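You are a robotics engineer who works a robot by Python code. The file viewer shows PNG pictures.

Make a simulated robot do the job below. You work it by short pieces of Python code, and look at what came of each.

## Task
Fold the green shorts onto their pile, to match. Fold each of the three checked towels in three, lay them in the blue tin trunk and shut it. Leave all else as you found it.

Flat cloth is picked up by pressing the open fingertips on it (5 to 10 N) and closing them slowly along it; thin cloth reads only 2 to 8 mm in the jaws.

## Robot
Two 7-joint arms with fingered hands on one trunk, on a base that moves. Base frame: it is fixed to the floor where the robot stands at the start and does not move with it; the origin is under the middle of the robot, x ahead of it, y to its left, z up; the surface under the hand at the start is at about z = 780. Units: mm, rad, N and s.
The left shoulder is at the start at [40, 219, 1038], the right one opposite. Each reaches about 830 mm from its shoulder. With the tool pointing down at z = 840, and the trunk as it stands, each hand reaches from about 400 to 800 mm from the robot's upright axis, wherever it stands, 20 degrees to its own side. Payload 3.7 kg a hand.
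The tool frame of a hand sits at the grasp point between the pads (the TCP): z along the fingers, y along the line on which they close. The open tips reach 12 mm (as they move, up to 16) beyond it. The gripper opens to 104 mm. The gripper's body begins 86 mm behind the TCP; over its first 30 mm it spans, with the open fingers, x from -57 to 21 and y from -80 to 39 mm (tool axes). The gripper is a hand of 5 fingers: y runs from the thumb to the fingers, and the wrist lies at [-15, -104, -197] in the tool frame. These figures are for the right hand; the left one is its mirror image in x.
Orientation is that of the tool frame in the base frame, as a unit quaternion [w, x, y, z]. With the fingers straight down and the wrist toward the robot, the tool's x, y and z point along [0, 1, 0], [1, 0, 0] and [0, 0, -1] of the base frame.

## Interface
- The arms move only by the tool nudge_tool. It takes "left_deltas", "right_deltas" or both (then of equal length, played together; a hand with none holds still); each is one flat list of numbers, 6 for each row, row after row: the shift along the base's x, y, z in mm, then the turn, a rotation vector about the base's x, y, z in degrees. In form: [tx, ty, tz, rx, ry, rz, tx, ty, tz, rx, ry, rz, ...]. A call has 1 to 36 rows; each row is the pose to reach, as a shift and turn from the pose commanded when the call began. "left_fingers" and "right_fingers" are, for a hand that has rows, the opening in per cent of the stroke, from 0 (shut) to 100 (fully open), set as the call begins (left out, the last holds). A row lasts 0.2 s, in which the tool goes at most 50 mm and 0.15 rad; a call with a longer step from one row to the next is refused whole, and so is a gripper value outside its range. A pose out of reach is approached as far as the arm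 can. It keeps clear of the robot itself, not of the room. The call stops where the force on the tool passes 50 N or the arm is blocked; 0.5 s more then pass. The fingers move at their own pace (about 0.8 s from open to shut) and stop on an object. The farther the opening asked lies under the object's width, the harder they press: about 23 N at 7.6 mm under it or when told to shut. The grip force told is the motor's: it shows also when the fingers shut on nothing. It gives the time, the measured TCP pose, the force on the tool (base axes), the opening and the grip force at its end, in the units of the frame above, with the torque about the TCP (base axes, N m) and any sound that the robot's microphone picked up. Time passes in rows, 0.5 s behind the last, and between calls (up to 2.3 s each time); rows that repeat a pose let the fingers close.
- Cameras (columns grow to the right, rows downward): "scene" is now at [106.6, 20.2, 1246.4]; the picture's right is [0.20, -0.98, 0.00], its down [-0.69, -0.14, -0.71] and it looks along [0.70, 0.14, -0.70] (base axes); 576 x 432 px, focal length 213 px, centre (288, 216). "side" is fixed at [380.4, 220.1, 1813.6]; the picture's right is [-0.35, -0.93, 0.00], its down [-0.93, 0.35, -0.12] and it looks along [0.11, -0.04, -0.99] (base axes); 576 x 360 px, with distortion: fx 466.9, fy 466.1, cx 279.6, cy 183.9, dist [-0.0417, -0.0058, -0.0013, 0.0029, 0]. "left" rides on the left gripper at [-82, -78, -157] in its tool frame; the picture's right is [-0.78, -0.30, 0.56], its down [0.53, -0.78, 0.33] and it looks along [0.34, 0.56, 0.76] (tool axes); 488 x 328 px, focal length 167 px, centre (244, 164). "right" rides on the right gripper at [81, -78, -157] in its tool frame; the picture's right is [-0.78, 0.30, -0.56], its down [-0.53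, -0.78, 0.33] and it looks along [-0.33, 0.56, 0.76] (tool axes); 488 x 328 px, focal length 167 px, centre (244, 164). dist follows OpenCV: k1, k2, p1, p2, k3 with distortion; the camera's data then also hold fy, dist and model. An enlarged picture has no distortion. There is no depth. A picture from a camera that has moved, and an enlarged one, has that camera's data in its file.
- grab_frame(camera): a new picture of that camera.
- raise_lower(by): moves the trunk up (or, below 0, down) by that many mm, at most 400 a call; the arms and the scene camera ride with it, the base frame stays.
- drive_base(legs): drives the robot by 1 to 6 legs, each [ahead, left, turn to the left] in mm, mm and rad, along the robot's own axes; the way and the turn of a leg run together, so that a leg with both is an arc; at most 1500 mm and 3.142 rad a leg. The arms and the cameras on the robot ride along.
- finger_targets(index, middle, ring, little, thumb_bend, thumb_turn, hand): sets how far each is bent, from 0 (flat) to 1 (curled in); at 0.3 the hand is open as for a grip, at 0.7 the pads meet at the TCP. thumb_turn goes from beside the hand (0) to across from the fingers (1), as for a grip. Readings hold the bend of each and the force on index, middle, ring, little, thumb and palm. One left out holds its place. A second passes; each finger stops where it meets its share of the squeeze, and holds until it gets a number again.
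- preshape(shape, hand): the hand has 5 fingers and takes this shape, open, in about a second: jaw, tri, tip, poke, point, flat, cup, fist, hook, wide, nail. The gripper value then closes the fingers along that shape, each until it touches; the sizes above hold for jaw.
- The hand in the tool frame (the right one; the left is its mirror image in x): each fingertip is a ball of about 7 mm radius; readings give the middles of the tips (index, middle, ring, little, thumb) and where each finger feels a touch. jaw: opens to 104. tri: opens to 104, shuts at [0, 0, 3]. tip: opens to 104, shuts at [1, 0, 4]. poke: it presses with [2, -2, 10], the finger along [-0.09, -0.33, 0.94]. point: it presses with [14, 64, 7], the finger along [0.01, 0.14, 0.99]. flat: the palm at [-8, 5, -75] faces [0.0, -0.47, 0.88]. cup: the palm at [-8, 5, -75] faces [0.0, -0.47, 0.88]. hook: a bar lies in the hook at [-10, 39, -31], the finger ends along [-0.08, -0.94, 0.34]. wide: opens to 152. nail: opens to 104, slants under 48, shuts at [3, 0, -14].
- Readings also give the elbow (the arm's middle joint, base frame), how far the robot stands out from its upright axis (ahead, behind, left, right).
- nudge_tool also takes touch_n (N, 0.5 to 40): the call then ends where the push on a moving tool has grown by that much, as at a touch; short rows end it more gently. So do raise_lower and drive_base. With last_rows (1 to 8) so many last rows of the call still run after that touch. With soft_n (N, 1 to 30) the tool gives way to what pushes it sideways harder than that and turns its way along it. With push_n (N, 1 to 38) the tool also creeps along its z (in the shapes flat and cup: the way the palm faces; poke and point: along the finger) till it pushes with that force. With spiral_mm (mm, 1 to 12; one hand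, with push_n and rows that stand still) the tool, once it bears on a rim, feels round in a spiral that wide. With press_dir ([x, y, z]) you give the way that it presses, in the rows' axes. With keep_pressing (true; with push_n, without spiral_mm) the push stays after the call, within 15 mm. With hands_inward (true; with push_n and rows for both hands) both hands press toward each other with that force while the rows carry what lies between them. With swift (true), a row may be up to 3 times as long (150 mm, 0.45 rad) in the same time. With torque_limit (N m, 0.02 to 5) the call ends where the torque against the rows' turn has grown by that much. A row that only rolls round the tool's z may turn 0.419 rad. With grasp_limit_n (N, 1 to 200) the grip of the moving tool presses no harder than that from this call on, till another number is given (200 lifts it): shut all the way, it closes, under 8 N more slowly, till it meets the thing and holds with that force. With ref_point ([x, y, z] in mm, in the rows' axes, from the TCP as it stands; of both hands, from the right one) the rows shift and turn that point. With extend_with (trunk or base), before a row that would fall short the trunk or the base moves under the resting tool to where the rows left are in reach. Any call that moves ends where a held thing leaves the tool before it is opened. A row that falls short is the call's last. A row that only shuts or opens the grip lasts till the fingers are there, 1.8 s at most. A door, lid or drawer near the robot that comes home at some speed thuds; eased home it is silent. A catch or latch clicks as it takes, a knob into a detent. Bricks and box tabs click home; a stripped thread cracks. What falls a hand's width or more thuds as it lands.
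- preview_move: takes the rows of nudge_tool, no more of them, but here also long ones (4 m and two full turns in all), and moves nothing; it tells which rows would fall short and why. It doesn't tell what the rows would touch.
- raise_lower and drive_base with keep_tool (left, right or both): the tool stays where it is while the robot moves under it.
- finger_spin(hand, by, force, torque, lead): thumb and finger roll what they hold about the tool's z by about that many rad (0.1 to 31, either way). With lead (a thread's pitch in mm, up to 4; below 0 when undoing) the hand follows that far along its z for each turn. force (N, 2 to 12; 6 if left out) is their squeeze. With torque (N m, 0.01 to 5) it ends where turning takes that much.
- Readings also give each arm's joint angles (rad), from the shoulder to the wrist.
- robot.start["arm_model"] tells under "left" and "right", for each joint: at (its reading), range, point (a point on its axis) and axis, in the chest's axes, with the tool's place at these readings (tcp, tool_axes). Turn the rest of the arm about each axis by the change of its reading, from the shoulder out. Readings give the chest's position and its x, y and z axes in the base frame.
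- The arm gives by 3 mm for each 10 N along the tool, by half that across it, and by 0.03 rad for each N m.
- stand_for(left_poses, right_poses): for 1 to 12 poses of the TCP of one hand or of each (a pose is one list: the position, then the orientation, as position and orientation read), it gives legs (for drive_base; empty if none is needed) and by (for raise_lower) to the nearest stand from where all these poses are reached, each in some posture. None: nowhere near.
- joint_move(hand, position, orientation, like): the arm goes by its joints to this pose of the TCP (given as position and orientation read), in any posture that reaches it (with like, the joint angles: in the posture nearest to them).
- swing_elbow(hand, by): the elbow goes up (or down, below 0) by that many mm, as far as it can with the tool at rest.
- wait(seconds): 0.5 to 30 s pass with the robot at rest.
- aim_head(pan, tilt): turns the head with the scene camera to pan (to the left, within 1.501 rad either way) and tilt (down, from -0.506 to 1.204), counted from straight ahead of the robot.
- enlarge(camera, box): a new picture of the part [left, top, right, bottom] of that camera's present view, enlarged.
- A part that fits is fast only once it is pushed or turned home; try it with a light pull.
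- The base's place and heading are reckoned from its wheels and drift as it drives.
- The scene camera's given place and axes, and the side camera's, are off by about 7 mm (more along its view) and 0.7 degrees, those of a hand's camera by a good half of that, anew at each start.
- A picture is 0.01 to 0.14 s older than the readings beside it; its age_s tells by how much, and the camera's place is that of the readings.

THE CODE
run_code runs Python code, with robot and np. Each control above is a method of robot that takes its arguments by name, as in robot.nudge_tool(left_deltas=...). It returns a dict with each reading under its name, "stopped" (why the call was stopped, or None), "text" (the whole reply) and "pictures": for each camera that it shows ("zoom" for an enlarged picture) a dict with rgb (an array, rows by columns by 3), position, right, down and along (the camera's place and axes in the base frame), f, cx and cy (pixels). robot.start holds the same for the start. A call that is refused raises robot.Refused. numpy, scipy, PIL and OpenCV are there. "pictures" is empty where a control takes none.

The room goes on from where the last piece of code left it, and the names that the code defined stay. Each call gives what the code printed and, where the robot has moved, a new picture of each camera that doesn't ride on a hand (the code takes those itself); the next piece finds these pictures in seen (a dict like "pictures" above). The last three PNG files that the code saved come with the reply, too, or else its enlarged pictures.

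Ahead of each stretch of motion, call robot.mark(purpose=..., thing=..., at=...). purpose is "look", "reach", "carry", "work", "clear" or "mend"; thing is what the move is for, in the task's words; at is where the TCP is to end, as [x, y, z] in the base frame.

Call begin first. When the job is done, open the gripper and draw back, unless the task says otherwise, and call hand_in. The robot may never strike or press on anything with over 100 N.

Request:
begin()

```text
The code runs in /workdir/runs/start0.
time_s: 0.0
left_position: [332.8, 486.6, 953.0]
left_orientation: [0.002, 0.708, 0.706, 0.0]
left_ft_force: [1.1, 0.0, 0.3]
left_torque: [0.01, 0.02, 0.0]
left_width: 103.7
left_gripper_force: 0.1
left_shape: jaw
left_bend: [0.3, 0.3, 0.3, 0.3, 0.3, 0.97]
left_finger forces: [0.1, 0.1, 0.0, 0.0, 0.0, 0.0]
left_fingertips: [[-6.1, 58.3, 3.3], [11.2, 58.7, 4.4], [27.5, 59.3, -0.1], [42.6, 57.0, -18.5], [0.3, -58.1, 2.8]]
left_joint angles: [-0.419, 1.237, 1.122, 2.03, 1.442, -1.672, 0.154]
left_elbow: [12.7, 524.6, 957.2]
right_position: [421.4, 57.6, 1027.9]
right_orientation: [0.001, 0.707, 0.707, 0.0]
right_ft_force: [0.7, 0.8, 0.3]
right_torque: [-0.03, 0.02, -0.03]
right_width: 103.5
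right_gripper_force: 0.1
right_shape: jaw
right_bend: [0.3, 0.3, 0.3, 0.3, 0.3, 0.97]
right_finger forces: [0.1, 0.0, 0.0, 0.1, 0.0, 0.0]
right_fingertips: [[6.0, 58.0, 2.7], [-10.8, 59.3, 3.6], [-28.5, 59.3, 0.2], [-42.9, 57.3, -19.1], [-0.9, -59.3, 2.2]]
right_joint angles: [2.012, 0.157, -1.403, 1.744, -1.749, 1.735, -1.585]
right_elbow: [325.3, -246.3, 1177.5]
trunk travel left (down, up): [-275.0, 196.0]
robot x, y, heading: [-4.3, -0.8, 0.004]
stands out: [498.0, 410.0, 586.0, 301.0]
chest position: [1.1, 1.8, 1036.9]
chest axes: [[1.0, 0.0, -0.0005], [0.0, 1.0, -0.0023], [0.0005, 0.0023, 1.0]]
head pan, tilt: [0.199, 0.775]
at 0 s; pictures: scene, side
```

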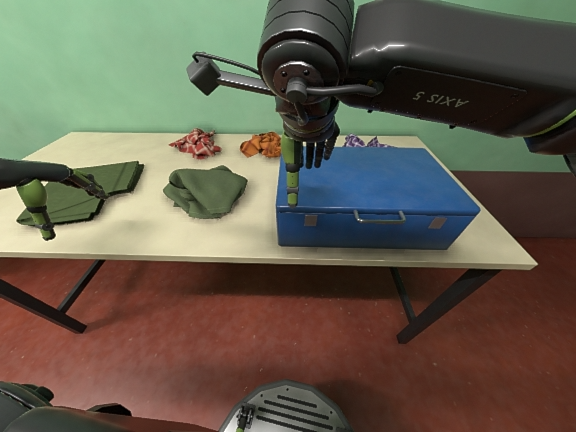

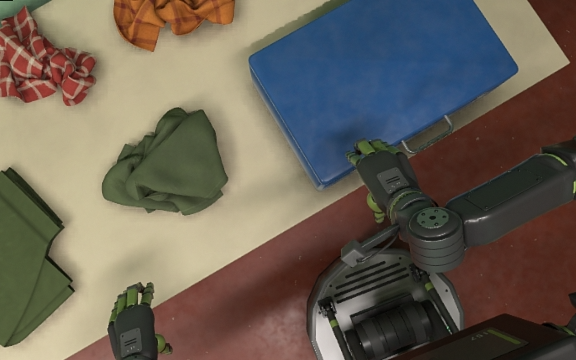

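```python
import numpy as np, cv2, time, json
from PIL import Image
print(robot.start.keys())
for k,v in robot.start['pictures'].items():
    print(k, {a:(b if a!='rgb' else b.shape) for a,b in v.items()})
print(json.dumps(robot.start['arm_model'],default=str)[:4000])
def save(p,name,scale=1):
    im=Image.fromarray(np.asarray(p['rgb']).astype(np.uint8))
    if scale!=1: im=im.resize((int(im.width*scale),int(im.height*scale)),Image.LANCZOS)
    im.save(name)
z1=robot.enlarge(camera='scene',box=[0,120,160,240])
z2=robot.enlarge(camera='scene',box=[140,110,300,230])
z3=robot.enlarge(camera='scene',box=[265,110,505,290])
print({a:(b if a!='rgb' else b.shape) for a,b in z1['pictures']['zoom'].items()})
```

```text
dict_keys(['stopped', 'text', 'time_s', 'left_position', 'left_orientation', 'left_ft_force', 'left_torque', 'left_width', 'left_gripper_force', 'left_shape', 'left_bend', 'left_finger forces', 'left_fingertips', 'left_joint angles', 'left_elbow', 'right_position', 'right_orientation', 'right_ft_force', 'right_torque', 'right_width', 'right_gripper_force', 'right_shape', 'right_bend', 'right_finger forces', 'right_fingertips', 'right_joint angles', 'right_elbow', 'trunk travel left (down, up)', 'robot x, y, heading', 'stands out', 'chest position', 'chest axes', 'head pan, tilt', 'pictures', 'arm_model'])
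scene {'position': array([ 106.6,   20.2, 1246.4]), 'right': array([ 0.1973, -0.9803,  0.0022]), 'down': array([-0.6861, -0.1396, -0.7139]), 'along': array([ 0.7002,  0.1393, -0.7002]), 'f': 212.7, 'cx': 288.0, 'cy': 216.0, 'age_s': 0.05, 'rgb': (432, 576, 3)}
right {'position': array([ 343.5,  139.3, 1185.3]), 'right': array([ 0.296 , -0.7756,  0.5575]), 'down': array([-0.7772, -0.5349, -0.3315]), 'along': array([ 0.5553, -0.3352, -0.7611]), 'f': 167.2, 'cx': 244.0, 'cy': 164.0, 'age_s': 0.035, 'rgb': (328, 488, 3)}
left {'position': array([ 257.3,  407.1, 1109.2]), 'right': array([-0.2977, -0.7759, -0.5561]), 'down': array([-0.7753,  0.5364, -0.3334]), 'along': array([ 0.557 ,  0.3319, -0.7613]), 'f': 167.2, 'cx': 244.0, 'cy': 164.0, 'age_s': 0.025, 'rgb': (328, 488, 3)}
side {'position': array([ 380.4,  220.1, 1813.6]), 'right': array([-0.355 , -0.9349,  0.    ]), 'down': array([-0.9285,  0.3526, -0.1161]), 'along': array([ 0.1085, -0.0412, -0.9932]), 'f': 466.9, 'cx': 279.6, 'cy': 183.9, 'fy': 466.1, 'dist': array([-0.0417, -0.0058, -0.0013,  0.0029,  0.    ]), 'model': 'radial', 'age_s': 0.032, 'rgb': (360, 576, 3)}
{"left": {"at": [-0.41958, 1.23691, 1.12294, 2.03034, 1.44199, -1.67133, 0.15394], "range": [[-1.15192, 2.96706], [-0.40143, 2.56563], [-2.56563, 2.56563], [0.03491, 2.51327], [-2.86234, 2.86234], [-2.00713, 2.00713], [-3.00197, 3.00197]], "point": [[39.5, 148.2, 1.0], [39.5, 216.7, 1.1], [26.8, 306.7, -27.2], [12.0, 522.5, -81.1], [84.1, 527.5, -18.2], [228.3, 496.4, 115.6], [261.4, 496.6, 71.7]], "axis": [[0.0, -1.0, -0.0023], [0.9135, 0.0009, -0.4069], [0.1334, -0.9455, 0.2972], [0.6569, -0.1402, -0.7408], [-0.7242, 0.1558, -0.6717], [-0.1235, -0.9877, -0.096], [-0.6023, -0.0023, 0.7983]], "slides": [false, false, false, false, false, false, false], "tcp":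 [332.8, 482.1, -81.7], "tool_axes": [[0.001, 1.0, 0.0037], [1.0, -0.001, 0.0006], [0.0006, 0.0037, -1.0]]}, "right": {"at": [2.01202, 0.15638, -1.40412, 1.74358, -1.74917, 1.73433, -1.58528], "range": [[-1.15192, 2.96706], [-0.40143, 2.56563], [-2.56563, 2.56563], [0.03491, 2.51327], [-2.86234, 2.86234], [-2.00713, 2.00713], [-3.00197, 3.00197]], "point": [[39.5, -153.0, 0.3], [39.5, -221.5, 0.1], [124.5, -236.5, 40.2], [324.1, -251.8, 138.3], [333.8, -159.1, 160.7], [316.6, 37.2, 189.0], [349.7, 37.3, 145.1]], "axis": [[0.0, -1.0, -0.0023], [0.4275, 0.0021, -0.904], [0.893, -0.1568, 0.4219], [-0.445, -0.1659, 0.88], [-0.0866, 0.986, 0.1421], [-0.7983, 0.0167, -0.6021], [0.6022, 0.0028, -0.7984]], "slides": [false, false, false, false, false, false, false], "tcp": [421.1, 52.9, -8.2], "tool_axes": [[0.0001, 1.0, 0.0036], [1.0, -0.0001, 0.0005], [0.0005, 0.0036, -1.0]]}}
{'position': array([ 106.6,   20.2, 1246.4]), 'right': array([ 0.1973, -0.9803,  0.0022]), 'down': array([-0.6861, -0.1396, -0.7139]), 'along': array([ 0.7002,  0.1393, -0.7002]), 'f': 765.8, 'cx': 1036.8, 'cy': 345.6, 'age_s': 0.05, 'rgb': (432, 576, 3)}
at 0 s; pictures: 002_zoom.png, 003_zoom.png, 004_zoom.png
```

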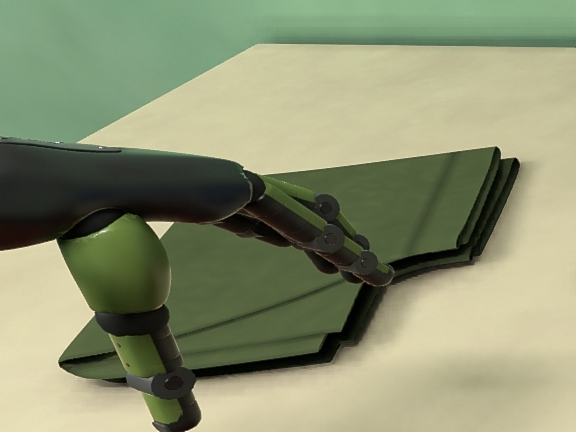

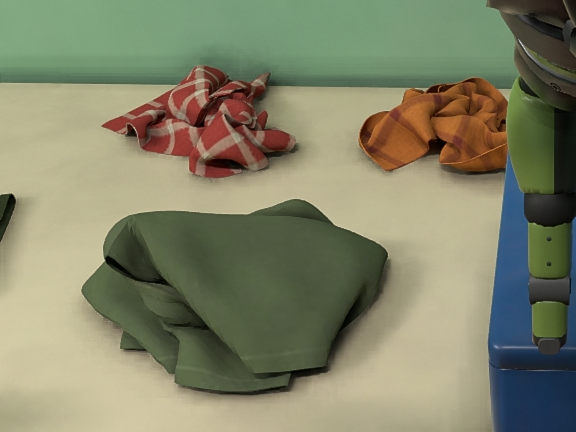

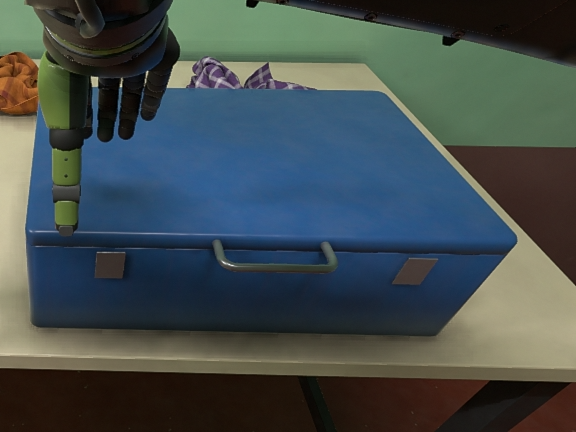

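```python
from PIL import ImageDraw
from scipy.spatial.transform import Rotation as Rot
def proj(p,P):
    P=np.asarray(P,float); d=P-np.asarray(p['position'])
    z=d@np.asarray(p['along']); x=d@np.asarray(p['right'])/z; y=d@np.asarray(p['down'])/z
    if 'dist' in p and p['dist'] is not None:
        k1,k2,p1,p2,k3=p['dist']; r2=x*x+y*y; s=1+k1*r2+k2*r2**2+k3*r2**3
        x,y=x*s+2*p1*x*y+p2*(r2+2*x*x), y*s+p1*(r2+2*y*y)+2*p2*x*y
    u=p['f']*x+p['cx']; v=p.get('fy',p['f'])*y+p['cy']
    u=np.where(z>0,u,-1e4)
    return np.stack([u,v],-1)
def ray(p,u,v):
    x=(u-p['cx'])/p['f']; y=(v-p['cy'])/p.get('fy',p['f'])
    if 'dist' in p and p['dist'] is not None:
        q=cv2.undistortPoints(np.array([[[x,y]]],float),np.eye(3),np.asarray(p['dist'],float)); x,y=q[0,0]
    d=x*np.asarray(p['right'])+y*np.asarray(p['down'])+np.asarray(p['along'])
    return np.asarray(p['position'],float), d/np.linalg.norm(d)
def hit(p,u,v,z=780):
    o,d=ray(p,u,v); return o+d*(z-o[2])/d[2]
def tri(*obs):
    A=np.zeros((3,3));b=np.zeros(3);R=[]
    for p,u,v in obs:
        o,d=ray(p,u,v);M=np.eye(3)-np.outer(d,d);A+=M;b+=M@o;R.append((o,M))
    X=np.linalg.solve(A,b); return X.round(1),[round(float(np.linalg.norm(M@(X-o))),1) for o,M in R]
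def ortho(p,xr,yr,z=780,s=1.0,name=None,grid=100):
    xs=np.arange(xr[1],xr[0],-1/s); ys=np.arange(yr[1],yr[0],-1/s)
    X,Y=np.meshgrid(xs,ys,indexing='ij'); uv=proj(p,np.stack([X,Y,np.full_like(X,z)],-1)).astype(np.float32)
    im=cv2.remap(np.asarray(p['rgb']).astype(np.uint8),uv[...,0]-0.5,uv[...,1]-0.5,cv2.INTER_CUBIC)
    I=Image.fromarray(im); 
    if grid:
        D=ImageDraw.Draw(I,'RGBA')
        for x in range(int(np.ceil(xr[0]/grid)*grid),int(xr[1])+1,grid):
            r=(xr[1]-x)*s; D.line([(0,r),(I.width,r)],fill=(255,255,255,70)); D.text((2,r+1),str(x),fill=(255,255,0,255))
        for y in range(int(np.ceil(yr[0]/grid)*grid),int(yr[1])+1,grid):
            c=(yr[1]-y)*s; D.line([(c,0),(c,I.height)],fill=(255,255,255,70)); D.text((c+2,2),str(y),fill=(0,255,255,255))
    if name: I.save(name)
    return I
S0=robot.start['pictures']
ortho(S0['scene'],(200,1400),(-700,1500),s=0.6,name='o_scene.png')
ortho(S0['side'],(100,1200),(-500,1000),s=0.8,name='o_side.png')
im=np.hstack([S0['left']['rgb'],S0['right']['rgb']]); Image.fromarray(im.astype(np.uint8)).resize((1464,492),Image.LANCZOS).save('hands.png')
```

```text
at 0 s; pictures: o_scene.png, o_side.png, hands.png
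```

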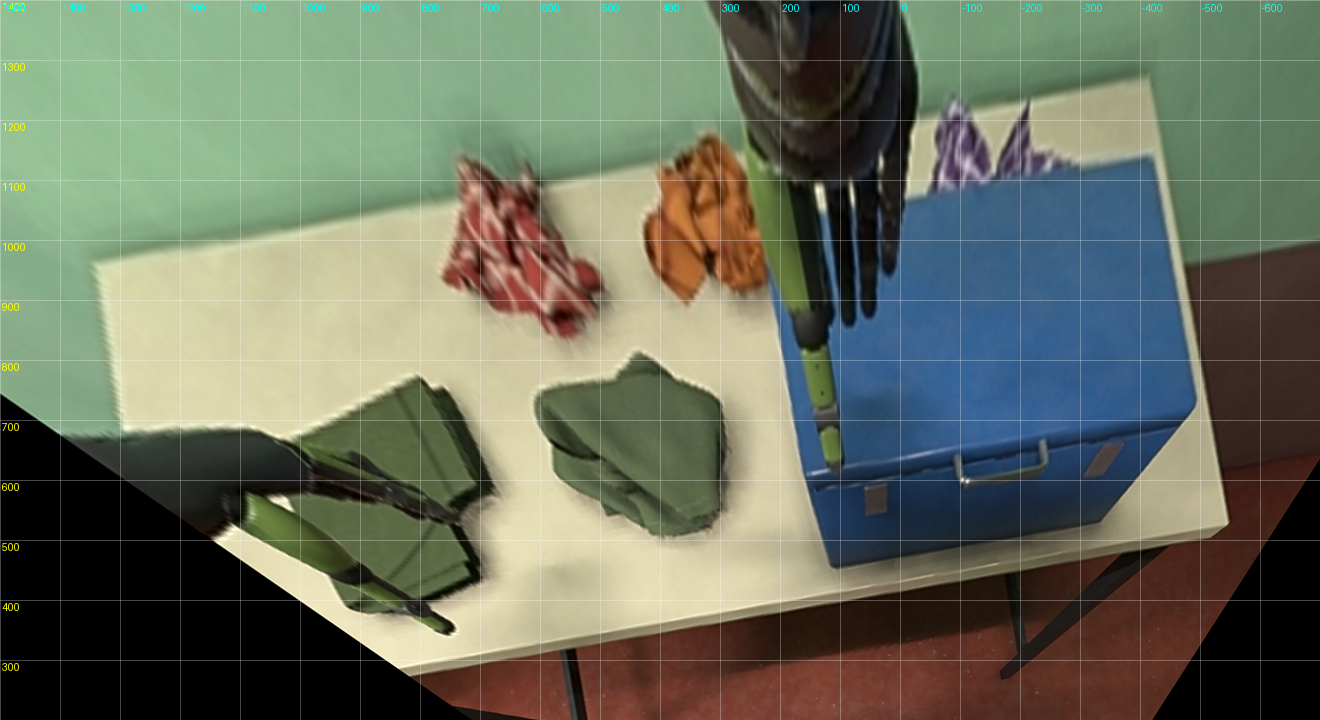

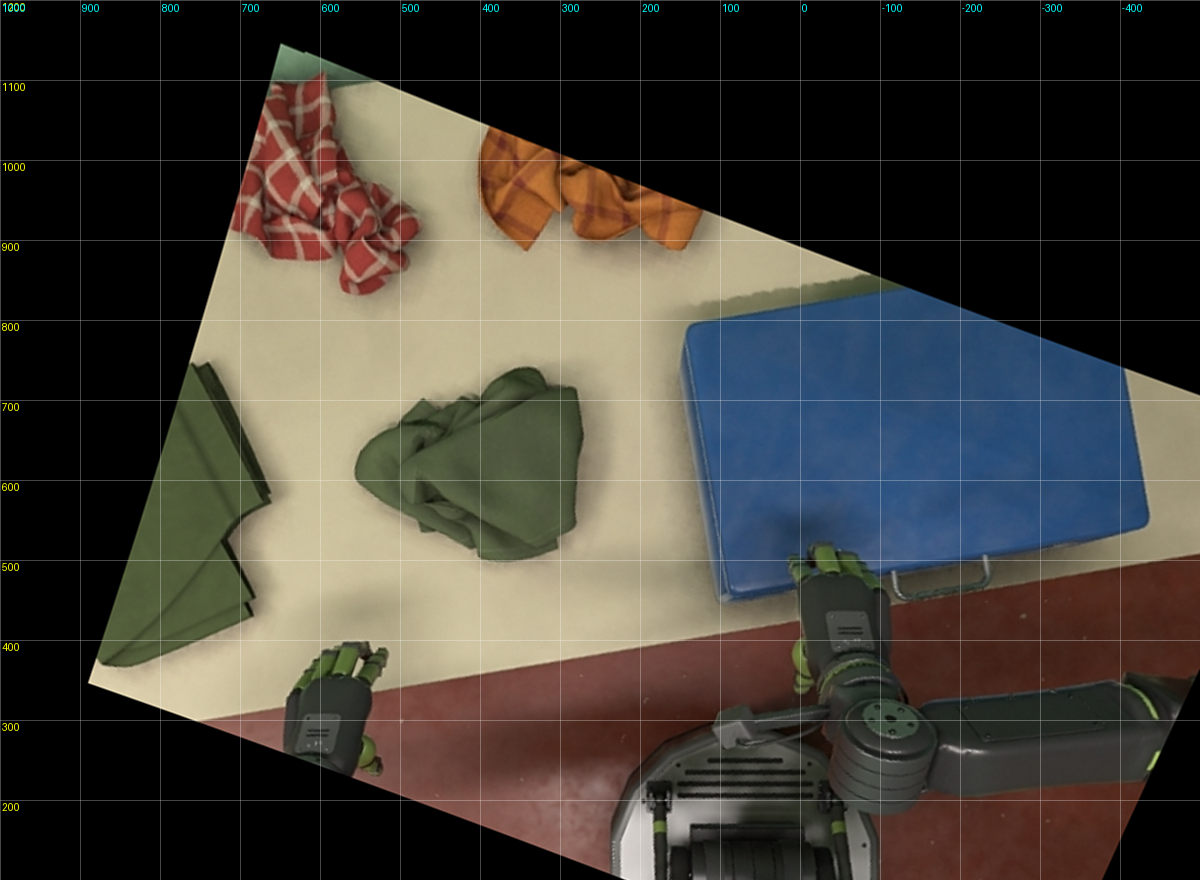

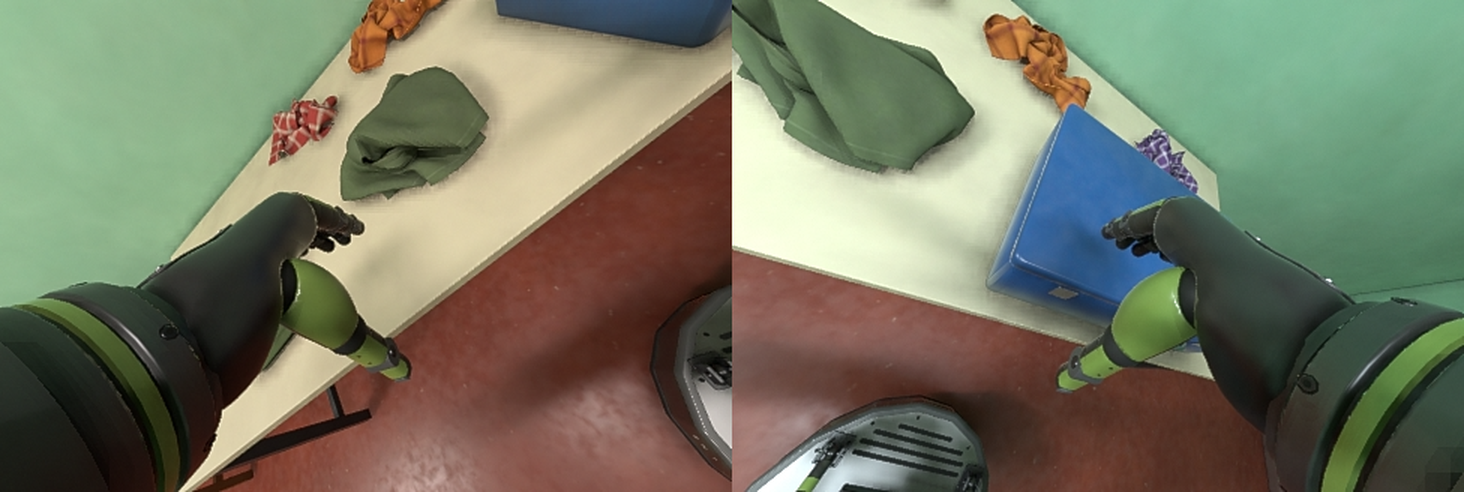

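```python
z1=robot.enlarge(camera='side',box=[0,160,120,360])
z2=robot.enlarge(camera='side',box=[85,95,245,225])
z3=robot.enlarge(camera='scene',box=[10,150,150,240])
print(z1['pictures']['zoom']['rgb'].shape)
```

```text
(358, 576, 3)
at 0 s; pictures: 005_zoom.png, 006_zoom.png, 007_zoom.png
```

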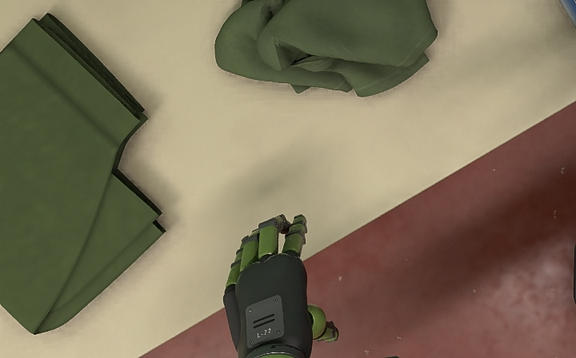

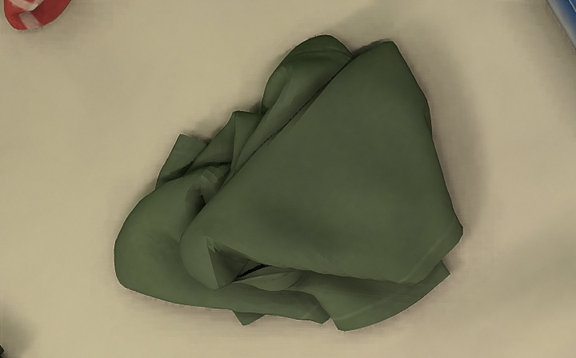

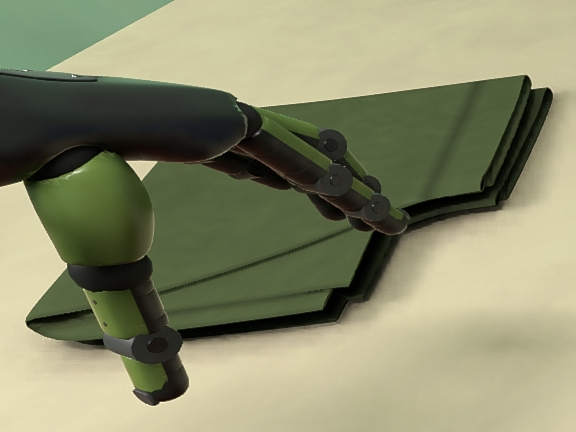

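```python
SIZES={'scene':(576,432),'side':(576,360),'left':(488,328),'right':(488,328)}
def zoom(cam,box):
    return robot.enlarge(camera=cam,box=[int(b) for b in box])['pictures']['zoom']
def tiles(cam,box,k=3):
    W,H=SIZES[cam]; w,h=W/k,H/k
    l,t,r,b=box; l=max(0,l);t=max(0,t);r=min(W,r);b=min(H,b)
    nx=max(1,int(np.ceil((r-l-6)/(w-6)))); ny=max(1,int(np.ceil((b-t-6)/(h-6))))
    xs=np.linspace(l,max(l,r-w),nx) if nx>1 else [(l+r-w)/2]; ys=np.linspace(t,max(t,b-h),ny) if ny>1 else [(t+b-h)/2]
    out=[]
    for y in ys:
        for x in xs:
            x=min(max(0,x),W-w);y=min(max(0,y),H-h)
            out.append(zoom(cam,[round(x),round(y),round(x+w),round(y+h)]))
    return out
def sample(ps,P):
    acc=np.zeros(P.shape[:-1]+(3,));wt=np.zeros(P.shape[:-1])
    for p in ps:
        uv=proj(p,P).astype(np.float32);H,W=p['rgb'].shape[:2]
        w=np.clip(np.minimum(np.minimum(uv[...,0],W-uv[...,0]),np.minimum(uv[...,1],H-uv[...,1]))-1,0,12)
        im=cv2.remap(np.asarray(p['rgb']).astype(np.uint8),uv[...,0]-0.5,uv[...,1]-0.5,cv2.INTER_CUBIC,borderMode=cv2.BORDER_REPLICATE)
        acc+=im*w[...,None];wt+=w
    return (acc/np.maximum(wt,1e-6)[...,None]).astype(np.uint8)
sc=S0['scene'];sd=S0['side']
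for n,(u,v) in dict(FR=(537,264),BR=(416,136),BL=(73,132),F1=(0,252),F2=(288,258.5),L1=(22,160)).items(): print(n,hit(sc,u,v).round())
for n,(u,v) in dict(F1=(66,359),FR=(571,63),R=(524,0),B=(50,0),B2=(0,29)).items(): print('side',n,hit(sd,u,v).round())
# trunk lid corners
print(tri((sc,277,207),(sd,320,186)),tri((sc,480,209),(sd,518,71)))
print(tri((sc,355,211),(sd,401,141)),tri((sc,401,212),(sd,446,116)))
print(tri((sc,360,221),(sd,410,154)),tri((sc,405,221),(sd,454,129)))
t0=time.time(); T_sd=tiles('side',[0,0,576,360],3); print(time.time()-t0,len(T_sd))
```

```text
FR [ 528. -545.  780.]
BR [1274. -411.  780.]
BL [ 963. 1335.  780.]
F1 [286. 837. 780.]
F2 [418.  82. 780.]
L1 [ 681. 1290.  780.]
side F1 [299. 749. 780.]
side FR [ 518. -559.  780.]
side R [ 699. -520.  780.]
side B [1102.  534.  780.]
side B2 [1077.  669.  780.]
(array([445.9, 112.8, 930.1]), [0.2, 0.2]) (array([ 520.3, -326.3,  937.8]), [5.7, 5.7])
(array([471.6, -61.4, 927.8]), [4.0, 4.0]) (array([ 486.9, -160.9,  929.2]), [5.2, 5.2])
(array([442.1, -69.6, 927.3]), [2.5, 2.5]) (array([ 457.5, -163.8,  931.2]), [5.7, 5.7])
11.089489459991455 16
at 0 s; pictures: 021_zoom.png, 022_zoom.png, 023_zoom.png
```

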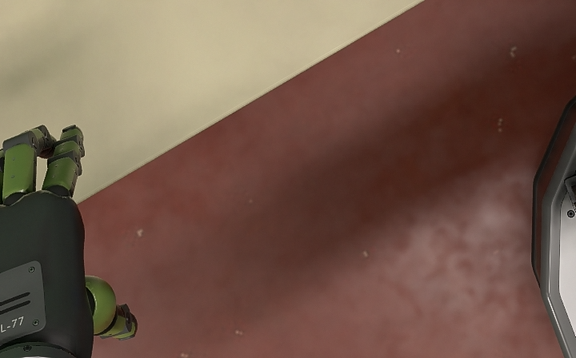

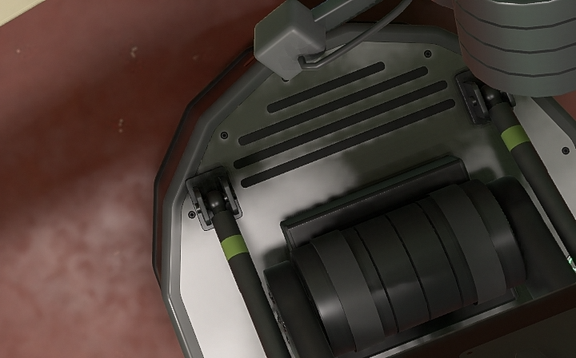

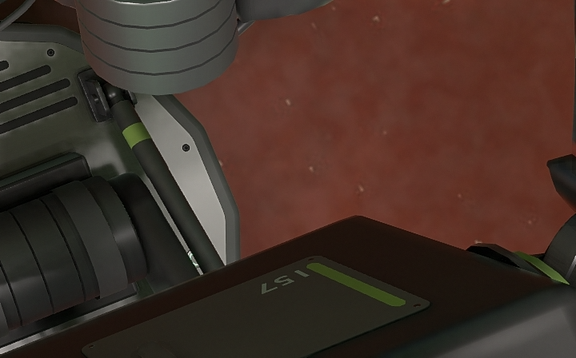

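```python
from scipy.optimize import least_squares
TH=0.169
RT=Rot.from_euler('z',TH).as_matrix()   # table axes (u inward, v left, z) in base frame
def B(p): return np.asarray(p,float)@RT.T
def T(p): return np.asarray(p,float)@RT
AM=robot.start['arm_model']
def rodr(a,t):
    K=np.array([[0,-a[2],a[1]],[a[2],0,-a[0]],[-a[1],a[0],0]]);return np.eye(3)+np.sin(t)*K+(1-np.cos(t))*K@K
def fk(h,q,full=False):
    m=AM[h];R=np.eye(3);t=np.zeros(3);pts=[]
    for i in range(7):
        a=np.array(m['axis'][i]);a/=np.linalg.norm(a);p=np.array(m['point'][i]);pts.append(R@p+t)
        Ri=rodr(a,q[i]-m['at'][i]); t=t+R@(p-Ri@p); R=R@Ri
    P=R@np.array(m['tcp'])+t; A=R@np.array(m['tool_axes']).T
    return (P,A,np.array(pts)) if full else (P,A)
for h in ('left','right'):
    P,A,pts=fk(h,AM[h]['at'],True)
    print(h,pts.round(), 'wrist in tool',A.T@(pts[5]-P), 'axis7 in tool',A.T@np.array(AM[h]['axis'][6]))
    print(np.linalg.norm(pts[3]-pts[1]),np.linalg.norm(pts[5]-pts[3]))
print(fk('right',AM['left']['at']), fk('left',AM['left']['at']))
for sg in ([1,1,-1,1,-1,1,-1],[1,1,1,1,1,1,1],[1,1,-1,1,-1,-1,-1],[1,1,1,1,-1,-1,-1],[1,1,1,1,1,-1,1]):
    print(sg,fk('right',np.array(AM['left']['at'])*sg)[0].round())
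def orthoT(ps,ur,vr,z=780,s=1.0,name=None,grid=50,off=(0,0,0),gain=1.0,marks=None):
    if isinstance(ps,dict): ps=[ps]
    us=ur[1]-(np.arange(int((ur[1]-ur[0])*s))+.5)/s; vs=vr[1]-(np.arange(int((vr[1]-vr[0])*s))+.5)/s
    U,V=np.meshgrid(us,vs,indexing='ij'); im=sample(ps,B(np.stack([U,V,np.full_like(U,z)],-1)+np.array(off)))
    if gain!=1: im=np.clip(im.astype(float)*gain,0,255).astype(np.uint8)
    I=Image.fromarray(im);D=ImageDraw.Draw(I,'RGBA')
    if grid:
        for x in range(int(np.ceil(ur[0]/grid)*grid),int(ur[1])+1,grid):
            r=(ur[1]-x)*s; D.line([(0,r),(I.width,r)],fill=(255,255,255,45)); D.text((2,r+1),str(x),fill=(255,255,0,255))
        for y in range(int(np.ceil(vr[0]/grid)*grid),int(vr[1])+1,grid):
            c=(vr[1]-y)*s; D.line([(c,0),(c,I.height)],fill=(255,255,255,45)); D.text((c+2,2),str(y),fill=(0,255,255,255))
    for m in (marks or []):
        c=(vr[1]-m[1])*s;r=(ur[1]-m[0])*s;D.ellipse([c-3,r-3,c+3,r+3],outline=(255,0,255,255))
    if name: I.save(name)
    return I
orthoT(T_sd,(380,1200),(-100,850),s=1.3,name='a.png',gain=1.3)
```

```text
left [[ 40. 148.   1.]
 [ 40. 217.   1.]
 [ 27. 307. -27.]
 [ 12. 522. -81.]
 [ 84. 528. -18.]
 [228. 496. 116.]
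 [261. 497.  72.]] wrist in tool [  14.92551 -104.39592 -197.30979] axis7 in tool [ 5.1410000e-05 -6.0181872e-01 -7.9866989e-01]
317.84702295286644 293.5264724007019
right [[  40. -153.    0.]
 [  40. -222.    0.]
 [ 124. -236.   40.]
 [ 324. -252.  138.]
 [ 334. -159.  161.]
 [ 317.   37.  189.]
 [ 350.   37.  145.]] wrist in tool [ -15.00053 -104.39983 -197.30877] axis7 in tool [-1.4020000e-05  6.0180052e-01  7.9871118e-01]
317.82776782402135 293.50935249153474
(array([ 332.79698254, -486.39168877,  -83.60987803]), array([[-1.14381652e-03,  9.99999275e-01,  6.30261495e-04],
       [ 1.00000556e+00,  1.14514171e-03,  7.41297459e-04],
       [ 7.40526134e-04,  6.31466056e-04, -1.00000613e+00]])) (array([332.8, 482.1, -81.7]), array([[ 1.0e-03,  1.0e+00,  6.0e-04],
       [ 1.0e+00, -1.0e-03,  3.7e-03],
       [ 3.7e-03,  6.0e-04, -1.0e+00]]))
[1, 1, -1, 1, -1, 1, -1] [ 227. -426. -321.]
[1, 1, 1, 1, 1, 1, 1] [ 333. -486.  -84.]
[1, 1, -1, 1, -1, -1, -1] [-190. -273. -338.]
[1, 1, 1, 1, -1, -1, -1] [ 381. -449.  -41.]
[1, 1, 1, 1, 1, -1, 1] [  82. -484.  282.]
at 0 s; pictures: a.png
```

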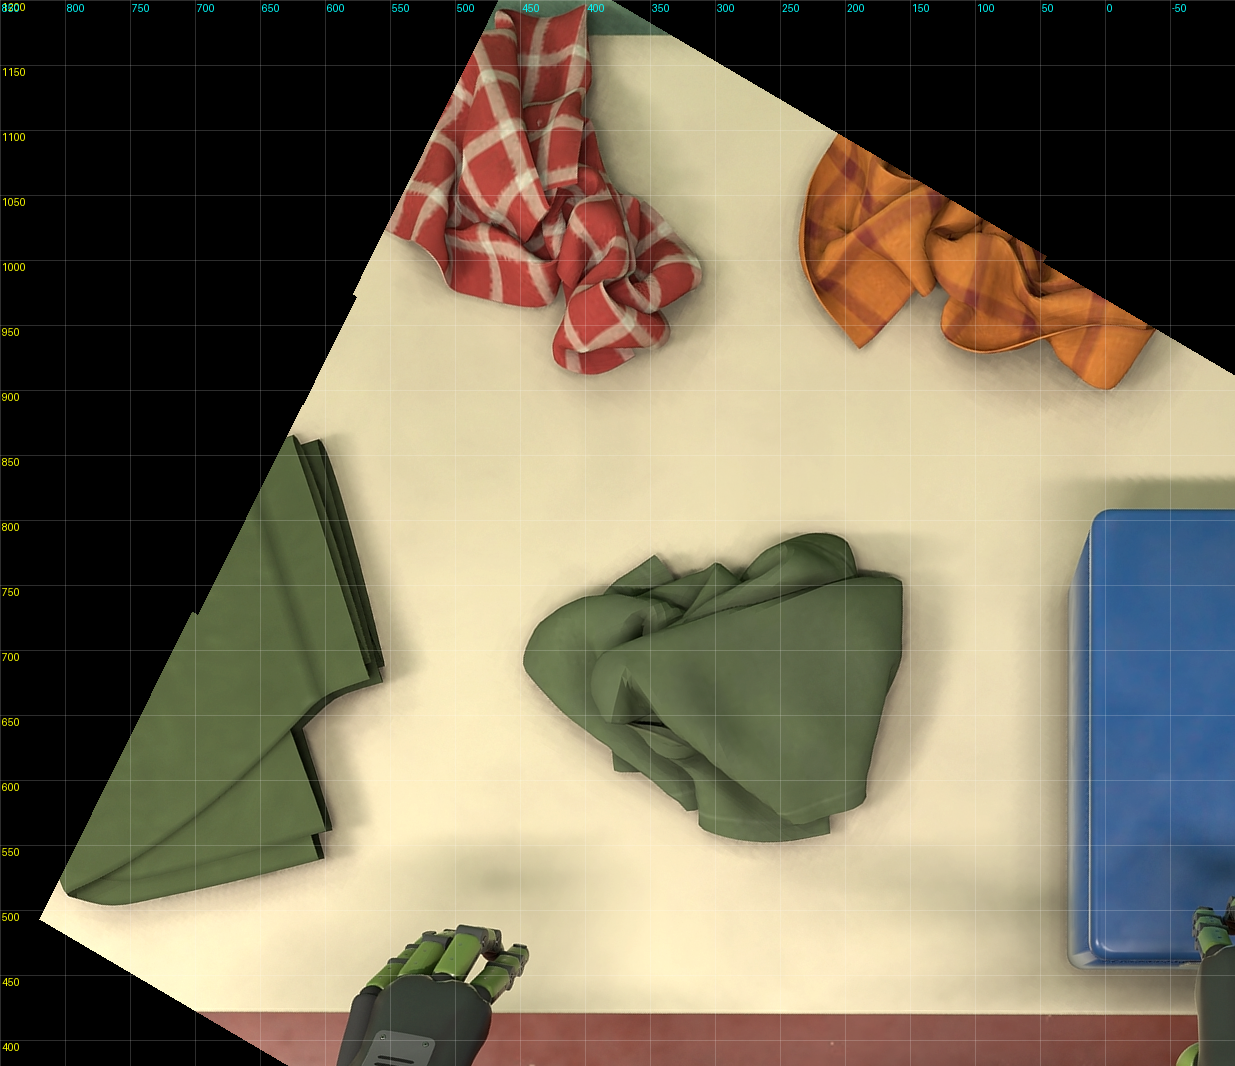

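```python
RDOWN=np.array([[0,1,0],[1,0,0],[0,0,-1.]]).T
def Rtool(yaw=0,pitch=0,roll=0):
    # in robot/table axes. yaw: direction thumb->fingers (deg, left +); pitch: tips tilted toward the finger side (forward); roll about that direction
    return Rot.from_euler('z',yaw,degrees=True).as_matrix()@Rot.from_euler('x',roll,degrees=True).as_matrix()@Rot.from_euler('y',-pitch,degrees=True).as_matrix()@RDOWN
def ik(h,P,A,q0,w=0.5,ew=None):
    rg=np.array(AM[h]['range'])+[0.03,-0.03]; q0=np.clip(q0,rg[:,0]+1e-3,rg[:,1]-1e-3)
    def f(q):
        p,a=fk(h,q); return np.r_[p-P,200*Rot.from_matrix(a@A.T).as_rotvec(),w*(q-q0)]
    r=least_squares(f,q0,bounds=(rg[:,0],rg[:,1]),max_nfev=60)
    return r.x,np.linalg.norm(r.fun[:6])
qL=np.array(AM['left']['at']);qR=np.array(AM['right']['at'])
for name,q0 in (('mirror',qL),('present',qR)):
  for yaw in (-45,0,45,90):
    print(name,'yaw',yaw)
    for x in (750,650,550,450,350):
        row=''
        for y in (200,100,0,-100,-200,-300,-400,-500):
            q,e=ik('right',np.array([x,y,790-1137.]),Rtool(yaw),q0); el=fk('right',q,True)[2][3]
            row+=('%5d'%(el[2]+1137) if e<3 else '    -')
        print(x,row)
```

```text
mirror yaw -45
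750     -    -    -    -    -    -    -    -
650     -    -    -    -    -  945  974  994
550     -    -    -    -  929  918  937  911
450     -    -  993  977  884  896  926  899
350     -    - 1045 1041 1005  862  881  910
mirror yaw 0
750     -    -    -    -    -    -    -    -
650     -    -    -    -    -  951  958 1016
550     -    -    -    -  900  887  922  938
450     -    -    -  873  888  893  911  931
350   893  841  851  855  891  884  925  948
mirror yaw 45
750     -    -    -    -    -    -    -    -
650     -    -    -    -    -  991    -    -
550     -    -    -  892  891  923  941  995
450   908  865  850  858  915  925  916  941
350   862  859  858  888  877  923  941  948
mirror yaw 90
750     -    -    -    -    -    -    -    -
650     -    -    -    -    -    -    -    -
550     -  979  947  934  941  973 1059    -
450   933  941  910  915  920  921  946  998
350   922  889  875  862  893  922  937  956
present yaw -45
750     -    -    -    -    -    -    -    -
650     -    -    - 1076 1082 1085 1085 1076
550     -    - 1078 1085 1090 1096 1101 1104
450     - 1075 1076 1079 1086 1098 1110 1118
350     - 1069 1061 1058 1082 1124 1118 1129
present yaw 0
750     -    -    -    -    -    -    -    -
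650     - 1055 1074 1080 1083 1081 1067    -
550     - 1081 1084 1087 1093 1084 1071    -
450  1080 1083 1083 1095 1094 1108 1119 1123
350  1064 1078 1073 1087 1088 1115 1130 1134
present yaw 45
750     -    -    -    -    -    -    -    -
650     -    -    -    -    -    -    -    -
550  1057 1068 1074 1072    -    -    -    -
450  1077 1081 1087 1100 1107    -    -    -
350  1080 1077 1077 1089 1113    - 1235 1225
present yaw 90
750     -    -    -    -    -    -    -    -
650     -    -    -    -    -    -    -    -
550     -    -    -    -    -    -    -    -
450     -    -    -    -    -    -    -    -
350     - 1185 1221    -    -    -    -    -
at 0 s; pictures: none, as the robot has not moved
```

```python
def zero_model(h):
    m=AM[h];R=np.eye(3);t=np.zeros(3);pts=[];ax=[]
    for i in range(7):
        a=np.array(m['axis'][i]);a/=np.linalg.norm(a);p=np.array(m['point'][i]);pts.append(R@p+t);ax.append(R@a)
        Ri=rodr(a,0-m['at'][i]); t=t+R@(p-Ri@p); R=R@Ri
    return np.array(pts),np.array(ax),R@np.array(m['tcp'])+t,R@np.array(m['tool_axes']).T
ZM={h:zero_model(h) for h in ('left','right')}
for h in ZM: print(h);print(ZM[h][0].round());print(ZM[h][1].round(3));print(ZM[h][2].round(),ZM[h][3].round(3))
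```

```text
left
[[  40.  148.    1.]
 [  40.  217.    1.]
 [  40.  217.  -94.]
 [  60.  217. -316.]
 [  40.  218. -410.]
 [  40.  218. -609.]
 [  40.  218. -664.]]
[[ 0.    -1.    -0.002]
 [ 1.    -0.     0.001]
 [-0.    -0.002  1.   ]
 [-0.    -1.    -0.002]
 [-0.    -0.002  1.   ]
 [-0.    -1.    -0.002]
 [-0.    -0.002  1.   ]]
[   5.  204. -829.] [[-0.     0.799 -0.601]
 [ 1.     0.001  0.002]
 [ 0.002 -0.601 -0.799]]
right
[[  40. -153.    0.]
 [  39. -222.    0.]
 [  39. -221.  -95.]
 [  60. -221. -317.]
 [  40. -221. -411.]
 [  40. -220. -610.]
 [  40. -220. -665.]]
[[ 0.    -1.    -0.002]
 [-1.     0.    -0.001]
 [ 0.     0.002 -1.   ]
 [-0.    -1.    -0.002]
 [ 0.001  0.002 -1.   ]
 [-0.    -1.    -0.002]
 [ 0.001  0.002 -1.   ]]
[   5. -205. -830.] [[ 0.     0.799 -0.601]
 [ 1.     0.001  0.002]
 [ 0.002 -0.601 -0.799]]
at 0 s; pictures: none, as the robot has not moved
```

```python
def wrap(a): return (a+np.pi)%(2*np.pi)-np.pi
def ik_all(h,P,A,n=72,margin=0.04):
    """P,A in chest axes. returns list of (q,elbow,branch)"""
    pts,ax,tcp,A0=ZM[h]; S=pts[1];E0=pts[3];W0=pts[5]; sg=1 if h=='left' else -1
    Rw=A@A0.T; W=P+Rw@(W0-tcp); d=np.linalg.norm(W-S)
    a=E0-S;b=W0-E0; la,lb=np.hypot(a[0],a[2]),np.hypot(b[0],b[2]); c=(d*d-la*la-lb*lb)/(2*la*lb)
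    if abs(c)>1: return []
    q4=np.arccos(c)+np.arctan2(a[0],-a[2])+np.arctan2(-b[0],-b[2])
    rg=np.array(AM[h]['range'])
    R4=rodr(np.array([0,-1.,0]),q4); w=a+R4@b; wn=w/np.linalg.norm(w); dn=(W-S)/d
    k=np.cross(wn,dn); R0=rodr(k/np.linalg.norm(k),np.arctan2(np.linalg.norm(k),wn@dn))
    psi=np.linspace(0,2*np.pi,n,endpoint=False)
    Rs=Rot.from_rotvec(psi[:,None]*dn)*Rot.from_matrix(R0)
    e=Rs.as_euler('YXZ'); Rwr=(Rs*Rot.from_matrix(R4)).inv()*Rot.from_matrix(Rw); g=Rwr.as_euler('ZYZ')
    el=S+Rs.apply(a); out=[]
    for fs in (0,1):
        ee=e if fs==0 else np.c_[e[:,0]+np.pi,np.pi-e[:,1],e[:,2]+np.pi]
        for fw in (0,1):
            gg=g if fw==0 else np.c_[g[:,0]+np.pi,-g[:,1],g[:,2]+np.pi]
            Q=wrap(np.c_[-ee[:,0],sg*ee[:,1],sg*ee[:,2],np.full(n,q4),sg*gg[:,0],-gg[:,1],sg*gg[:,2]])
            ok=np.all((Q>rg[:,0]+margin)&(Q<rg[:,1]-margin),1)
            for i in np.where(ok)[0]: out.append((Q[i],el[i],(fs,fw)))
    return out
for h,q in (('left',qL),('right',qR)):
    P,A=fk(h,q); so=ik_all(h,P,A,720); i=np.argmin([np.abs(s[0]-q).max() for s in so]); print(so[i],q)
for fw in (0,1):
  for yaw in (-90,-45,0,45,90,135):
    print('wrist branch',fw,'yaw',yaw)
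    for x in (700,600,500,400,300):
        row=''
        for y in (200,100,0,-100,-200,-300,-400,-500):
            so=[s for s in ik_all('right',np.array([x,y,790-1137.]),Rtool(yaw)) if s[2]==(0,fw)]
            row+=(' %4d-%4d'%(min(s[1][2] for s in so)+1137,max(s[1][2] for s in so)+1137) if so else '         -')
        print(x,row)
```

```text
(array([-0.41066891,  1.23664352,  1.11402446,  2.03051716,  1.43978905,
       -1.67210749,  0.15374749]), array([ 12.46282097, 522.40267534, -81.60364343]), (0, 0)) [-0.41958  1.23691  1.12294  2.03034  1.44199 -1.67133  0.15394]
(array([ 2.01700862,  0.15902113, -1.40361732,  1.74383756, -1.74389974,
        1.73473545, -1.58547646]), array([ 323.62676446, -252.01548416,  139.21026291]), (0, 1)) [ 2.01202  0.15638 -1.40412  1.74358 -1.74917  1.73433 -1.58528]
wrist branch 0 yaw -90
700          -         -         -         -         -         -         -         -
600          -         -         - 1034-1078  965-1131  947-1141  952-1140  985-1114
500          -         - 1046-1130 1052-1179  887-1193  872-1183  875-1175  891-1171
400          -         -         -         - 1072-1072  839-1189  836-1183  846-1205
300          -         - 1073-1198 1064-1252 1096-1217  830- 837  819-1141  824-1231
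wrist branch 0 yaw -45
700          -         -         -         - 1005-1101  992-1111 1021-1090         -
600          -         -  960-1138  914-1170  894-1180  889-1178  898-1182  924-1166
500          -  970-1094  886-1201  859-1208  846-1199  843-1195  849-1204  866-1209
400          - 1030-1117  851-1223  830-1231  822-1203  821-1171  824-1209  835-1234
300          - 1059-1076  846-1087  826-1093  823-1142         -  821-1197  821-1264
wrist branch 0 yaw 0
700          -         -         -  974-1125  960-1135  970-1129 1026-1084         -
600          -  955-1146  906-1181  884-1184  877-1183  883-1187  902-1178  943-1148
500  1008-1037  886-1198  856-1216  841-1209  836-1193  840-1213  853-1220  880-1204
400   918-1080  851-1205  829-1236  821-1209  819-1179  820-1148  828-1239  847-1248
300   888- 984  833-1166  820-1243  824-1173         -         -  819-1251  830-1274
wrist branch 0 yaw 45
700          -         -         -         -         -         -         -         -
600          -  953-1141  918-1165  905-1170  906-1174  924-1164  968-1126         -
500   929-1158  881-1204  860-1205  851-1193  852-1186  864-1209  889-1194  939-1156
400   875-1188  844-1236  829-1218  824-1187  824-1169  832-1224  850-1237  885-1211
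300   848-1163  825-1246  819-1216  822-1170  821-1137  823-1145  841-1244  870-1255
wrist branch 0 yaw 90
700          -         -         -         -         -         -         -         -
600          -         - 1020-1090  991-1112 1003-1103         -         -         -
500   992-1105  924-1141  898-1152  889-1163  894-1181  917-1171  959-1139         -
400   901-1168  866-1198  849-1203  843-1188  854-1180  884-1168  921-1202  969-1161
300   860-1199  835-1233  824-1209  823-1176  841-1160  876-1219  911-1173  945-1127
wrist branch 0 yaw 135
700          -         -         -         -         -         -         -         -
600          -         -         -         -         -         -         -         -
500          -         -  976-1109  965-1129  978-1145 1009-1128         -         -
400  1014-1071  917-1139  901-1163  908-1188  934-1182  972-1170 1004-1165 1040-1127
300   913-1146  867-1177  867-1196  875-1195  908-1175  954-1214  988-1217 1025-1200
wrist branch 1 yaw -90
700          -         -         -         -         -         -         -         -
600          -         -         - 1034-1078  965-1131  947-1141  952-1140  985-1116
500          -         - 1046-1130 1052-1179  887-1193  872-1183  875-1184  891-1189
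400          -         - 1066-1183 1079-1222 1072-1218  839-1189  836-1183  846-1217
300          -         - 1073-1198 1064-1252 1076-1217  830-1170  819-1141  824-1189
wrist branch 1 yaw -45
700          -         -         -         - 1005-1101  992-1111 1021-1090         -
600          -         -  960-1138  914-1170  894-1180  889-1178  898-1173  925-1166
500          -  994-1094  886-1201  859-1208  846-1199  843-1195  850-1204  906-1209
400          - 1030-1117  851-1223  830-1231  822-1203  821-1171  960-1194  864-1234
300          - 1059-1076  846-1207  826-1250  823-1175         - 1055-1113  879-1256
wrist branch 1 yaw 0
700          -         -         -  991-1125  972-1135  989-1129 1026-1084         -
600          -  997-1146  907-1181  940-1184  909-1183  909-1187  904-1178  943-1148
500  1008-1037  886-1198  856-1216  936-1209  886-1193  874-1213  854-1220  880-1204
400   982-1080  851-1205  829-1236  967-1209  932-1179  851-1148  828-1239  847-1248
300   969- 984  833-1166  820-1243  824-1173         -         -  819-1253  830-1276
wrist branch 1 yaw 45
700          -         -         -         -         -         -         -         -
600          -  955-1113  918- 943  905-1170  906-1174  924-1164  968-1129         -
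500   938-1158  916-1204  862-1205  851-1193  852- 953  864-1209  889-1194  939-1156
400   918-1188  871-1236  864-1218  824-1187  824-1169  832-1224  850-1237  885-1211
300   925-1163  918-1246  878-1152  822-1100  821-1137  823-1224  841-1271  870-1255
wrist branch 1 yaw 90
700          -         -         -         -         -         -         -         -
600          -         - 1020-1090  991-1112 1003-1103         -         -         -
500   992-1105  924-1166  898-1182  889-1184  894-1181  917-1171  959-1139         -
400   901-1186  866-1208  849-1203  843-1188  854-1180  884-1209  921-1202  969-1161
300   860-1199  835-1209  824-1209  823-1176  841-1160  876-1231  911-1242  945-1213
wrist branch 1 yaw 135
700          -         -         -         -         -         -         -         -
600          -         -         -         -         -         -         -         -
500          -         -  976-1124  965-1142  978-1145 1009-1128         -         -
400  1014-1071  917-1173  901-1194  908-1188  934-1182  972-1189 1004-1173 1040-1130
300   913-1157  867-1221  867-1221  875-1195  908-1175  954-1214  988-1217 1025-1200
at 0 s; pictures: none, as the robot has not moved
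```

```python
ST=dict(robot.start); LOG=[]
def upd(r):
    global ST
    ST.update({k:v for k,v in r.items() if k!='pictures'}); LOG.append({k:v for k,v in r.items() if k!='pictures'}); return r
def q2R(q): return Rot.from_quat([q[1],q[2],q[3],q[0]]).as_matrix()
def R2q(R): x,y,z,w=Rot.from_matrix(R).as_quat(); return [w,x,y,z]
def pose(h): return T(ST[h+'_position']), RT.T@q2R(ST[h+'_orientation'])
def show(r=None,hands=('left','right')):
    if r is not None and r.get('stopped'): print('STOPPED:',r['stopped'])
    for h in hands:
        P,A=pose(h)
        print(h,'T',P.round(1),'z',A[:,2].round(2),'y',A[:,1].round(2),'F',T(ST[h+'_ft_force']).round(1),'w',ST[h+'_width'],'gf',ST[h+'_gripper_force'],'ff',ST[h+'_finger forces'],'el',T(ST[h+'_elbow']).round(),'q',np.round(ST[h+'_joint angles'],2))
def base():
    x,y,th=ST['robot x, y, heading']; return T([x,y,0])[:2].round(1),round(th-TH,4),ST['chest position'][2]
def leg_to(u,v,th=0):
    x,y,h=ST['robot x, y, heading']; d=B([u,v,0])[:2]-[x,y]; c,s=np.cos(h),np.sin(h); d=np.array([c*d[0]+s*d[1],-s*d[0]+c*d[1]]); t=TH+th-h
    if abs(t)>1e-4:
        M=np.array([[np.sin(t)/t,-(1-np.cos(t))/t],[(1-np.cos(t))/t,np.sin(t)/t]]); d=np.linalg.solve(M,d)
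    return [float(d[0]),float(d[1]),float(t)]
def mark(p,thing,at): robot.mark(purpose=p,thing=thing,at=[float(a) for a in B(at)])
Pt=np.array([370,-400,1000.])
so=[s for s in ik_all('right',Pt-[0,0,1037],RDOWN) if s[2]==(0,0)]
like=min(so,key=lambda s:np.abs(s[0]-qL).sum()); print(like)
robot.mark(purpose='reach',thing='green shorts',at=Pt.tolist())
r=upd(robot.joint_move(hand='right',position=Pt.tolist(),orientation=R2q(RDOWN),like=like[0].tolist())); show(r)
print(r['text'])
```

```text
(array([-0.58853011,  1.54015213,  1.21632563,  2.10356067,  1.55131343,
       -1.56191569,  0.50393711]), array([  50.69907554, -539.11421389,    3.45484423]), (0, 0))
left T [409.6 423.9 953. ] z [ 0. -0. -1.] y [ 0.99 -0.17  0.  ] F [ 0.4  0.8 -0.3] w 103.7 gf 0.1 ff [0.0, 0.0, 0.0, 0.0, 0.1, 0.0] el [ 99. 513. 954.] q [-0.42  1.23  1.12  2.03  1.44 -1.67  0.15]
right T [ 296.8 -456.7  998. ] z [ 0. -0. -1.] y [ 0.99 -0.17  0.  ] F [-0.2  0.  -0.9] w 104.0 gf 0.1 ff [0.1, 0.0, 0.0, 0.0, 0.0, 0.0] el [ -39. -539. 1036.] q [-0.29  1.52  0.92  2.11  1.54 -1.57  0.49]
time_s: 6.6
left_position: [332.5, 486.8, 953.0]
left_orientation: [0.002, 0.708, 0.706, 0.0]
left_ft_force: [0.3, 0.9, -0.3]
left_torque: [0.01, -0.03, 0.0]
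left_width: 103.7
left_gripper_force: 0.1
left_shape: jaw
left_bend: [0.3, 0.3, 0.3, 0.3, 0.3, 0.97]
left_finger forces: [0.0, 0.0, 0.0, 0.0, 0.1, 0.0]
left_fingertips: [[-6.1, 58.3, 3.3], [11.2, 58.7, 4.4], [27.5, 59.3, -0.1], [42.6, 57.0, -18.5], [0.3, -58.1, 2.8]]
left_joint angles: [-0.421, 1.234, 1.124, 2.028, 1.442, -1.67, 0.15]
left_elbow: [11.3, 522.6, 953.7]
right_position: [369.4, -400.3, 998.0]
right_orientation: [0.003, 0.706, 0.708, 0.0]
right_ft_force: [-0.2, 0.0, -0.9]
right_torque: [0.02, 0.01, 0.01]
right_width: 104.0
right_gripper_force: 0.1
right_shape: jaw
right_bend: [0.3, 0.3, 0.3, 0.3, 0.3, 0.97]
right_finger forces: [0.1, 0.0, 0.0, 0.0, 0.0, 0.0]
right_fingertips: [[6.0, 58.0, 2.7], [-10.8, 59.3, 3.6], [-28.5, 59.3, 0.2], [-42.9, 57.3, -19.1], [-0.9, -59.3, 2.2]]
right_joint angles: [-0.29, 1.525, 0.923, 2.107, 1.538, -1.571, 0.494]
right_elbow: [52.3, -538.0, 1036.1]
trunk travel left (down, up): [-275.0, 196.0]
robot x, y, heading: [-4.3, -0.8, 0.004]
stands out: [445.0, 410.0, 584.0, 601.0]
chest position: [-0.2, 0.6, 1037.9]
chest axes: [[1.0, 0.0, 0.0006], [0.0, 1.0, -0.0002], [-0.0006, 0.0002, 1.0]]
head pan, tilt: [0.199, 0.775]
at 7 s; pictures: scene, side
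```

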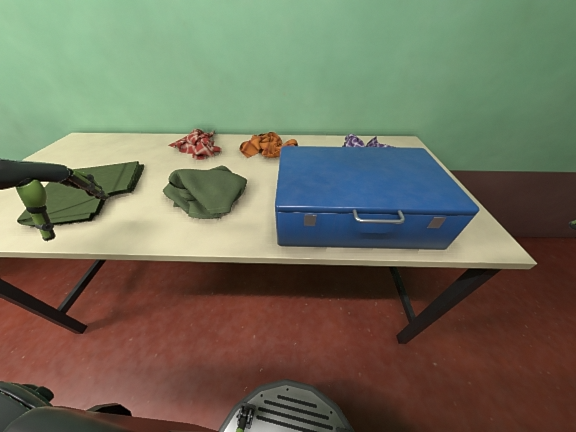

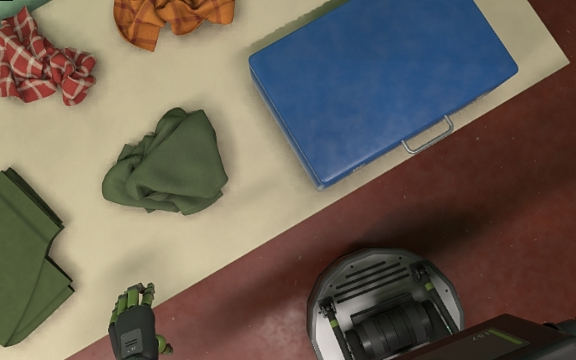

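```python
def strip(ps,name):
    ims=[np.asarray(p['rgb']).astype(np.uint8) for p in ps]; H=max(i.shape[0] for i in ims)
    Image.fromarray(np.hstack([np.pad(i,((0,H-i.shape[0]),(0,0),(0,0))) for i in ims])).save(name)
TK=[zoom('scene',[290,195,386,267]),zoom('scene',[380,195,476,267])]
strip(TK,'tk.png')
TK2=[zoom('side',[380,95,476,165]),zoom('scene',[320,115,416,165])]
strip(TK2,'tk2.png')
scene1=seen['scene'];side1=seen['side']
mark('reach','green shorts',[520,-100,1100])
r=upd(robot.raise_lower(by=110)); 
r=upd(robot.drive_base(legs=[leg_to(150,300)])); show(r); print(base())
r=upd(robot.aim_head(pan=0.15,tilt=0.9))
```

```text
left T [ 487.2  777.5 1062.8] z [-0. -0. -1.] y [ 1. -0. -0.] F [ 0.2  0.8 -0.3] w 103.7 gf 0.0 ff [0.0, 0.0, 0.1, 0.1, 0.0, 0.0] el [ 167.  817. 1067.] q [-0.42  1.23  1.12  2.03  1.44 -1.67  0.15]
right T [ 520.7 -106.2 1110. ] z [-0. -0. -1.] y [ 1. -0. -0.] F [0.4 0.4 0. ] w 104.0 gf 0.1 ff [0.0, 0.1, 0.0, 0.1, 0.1, 0.1] el [ 203. -246. 1147.] q [-0.29  1.53  0.92  2.1   1.54 -1.57  0.49]
(array([153.8, 293.2]), 0.001, 1148.0)
at 12 s; pictures: scene, side, tk.png, tk2.png
```

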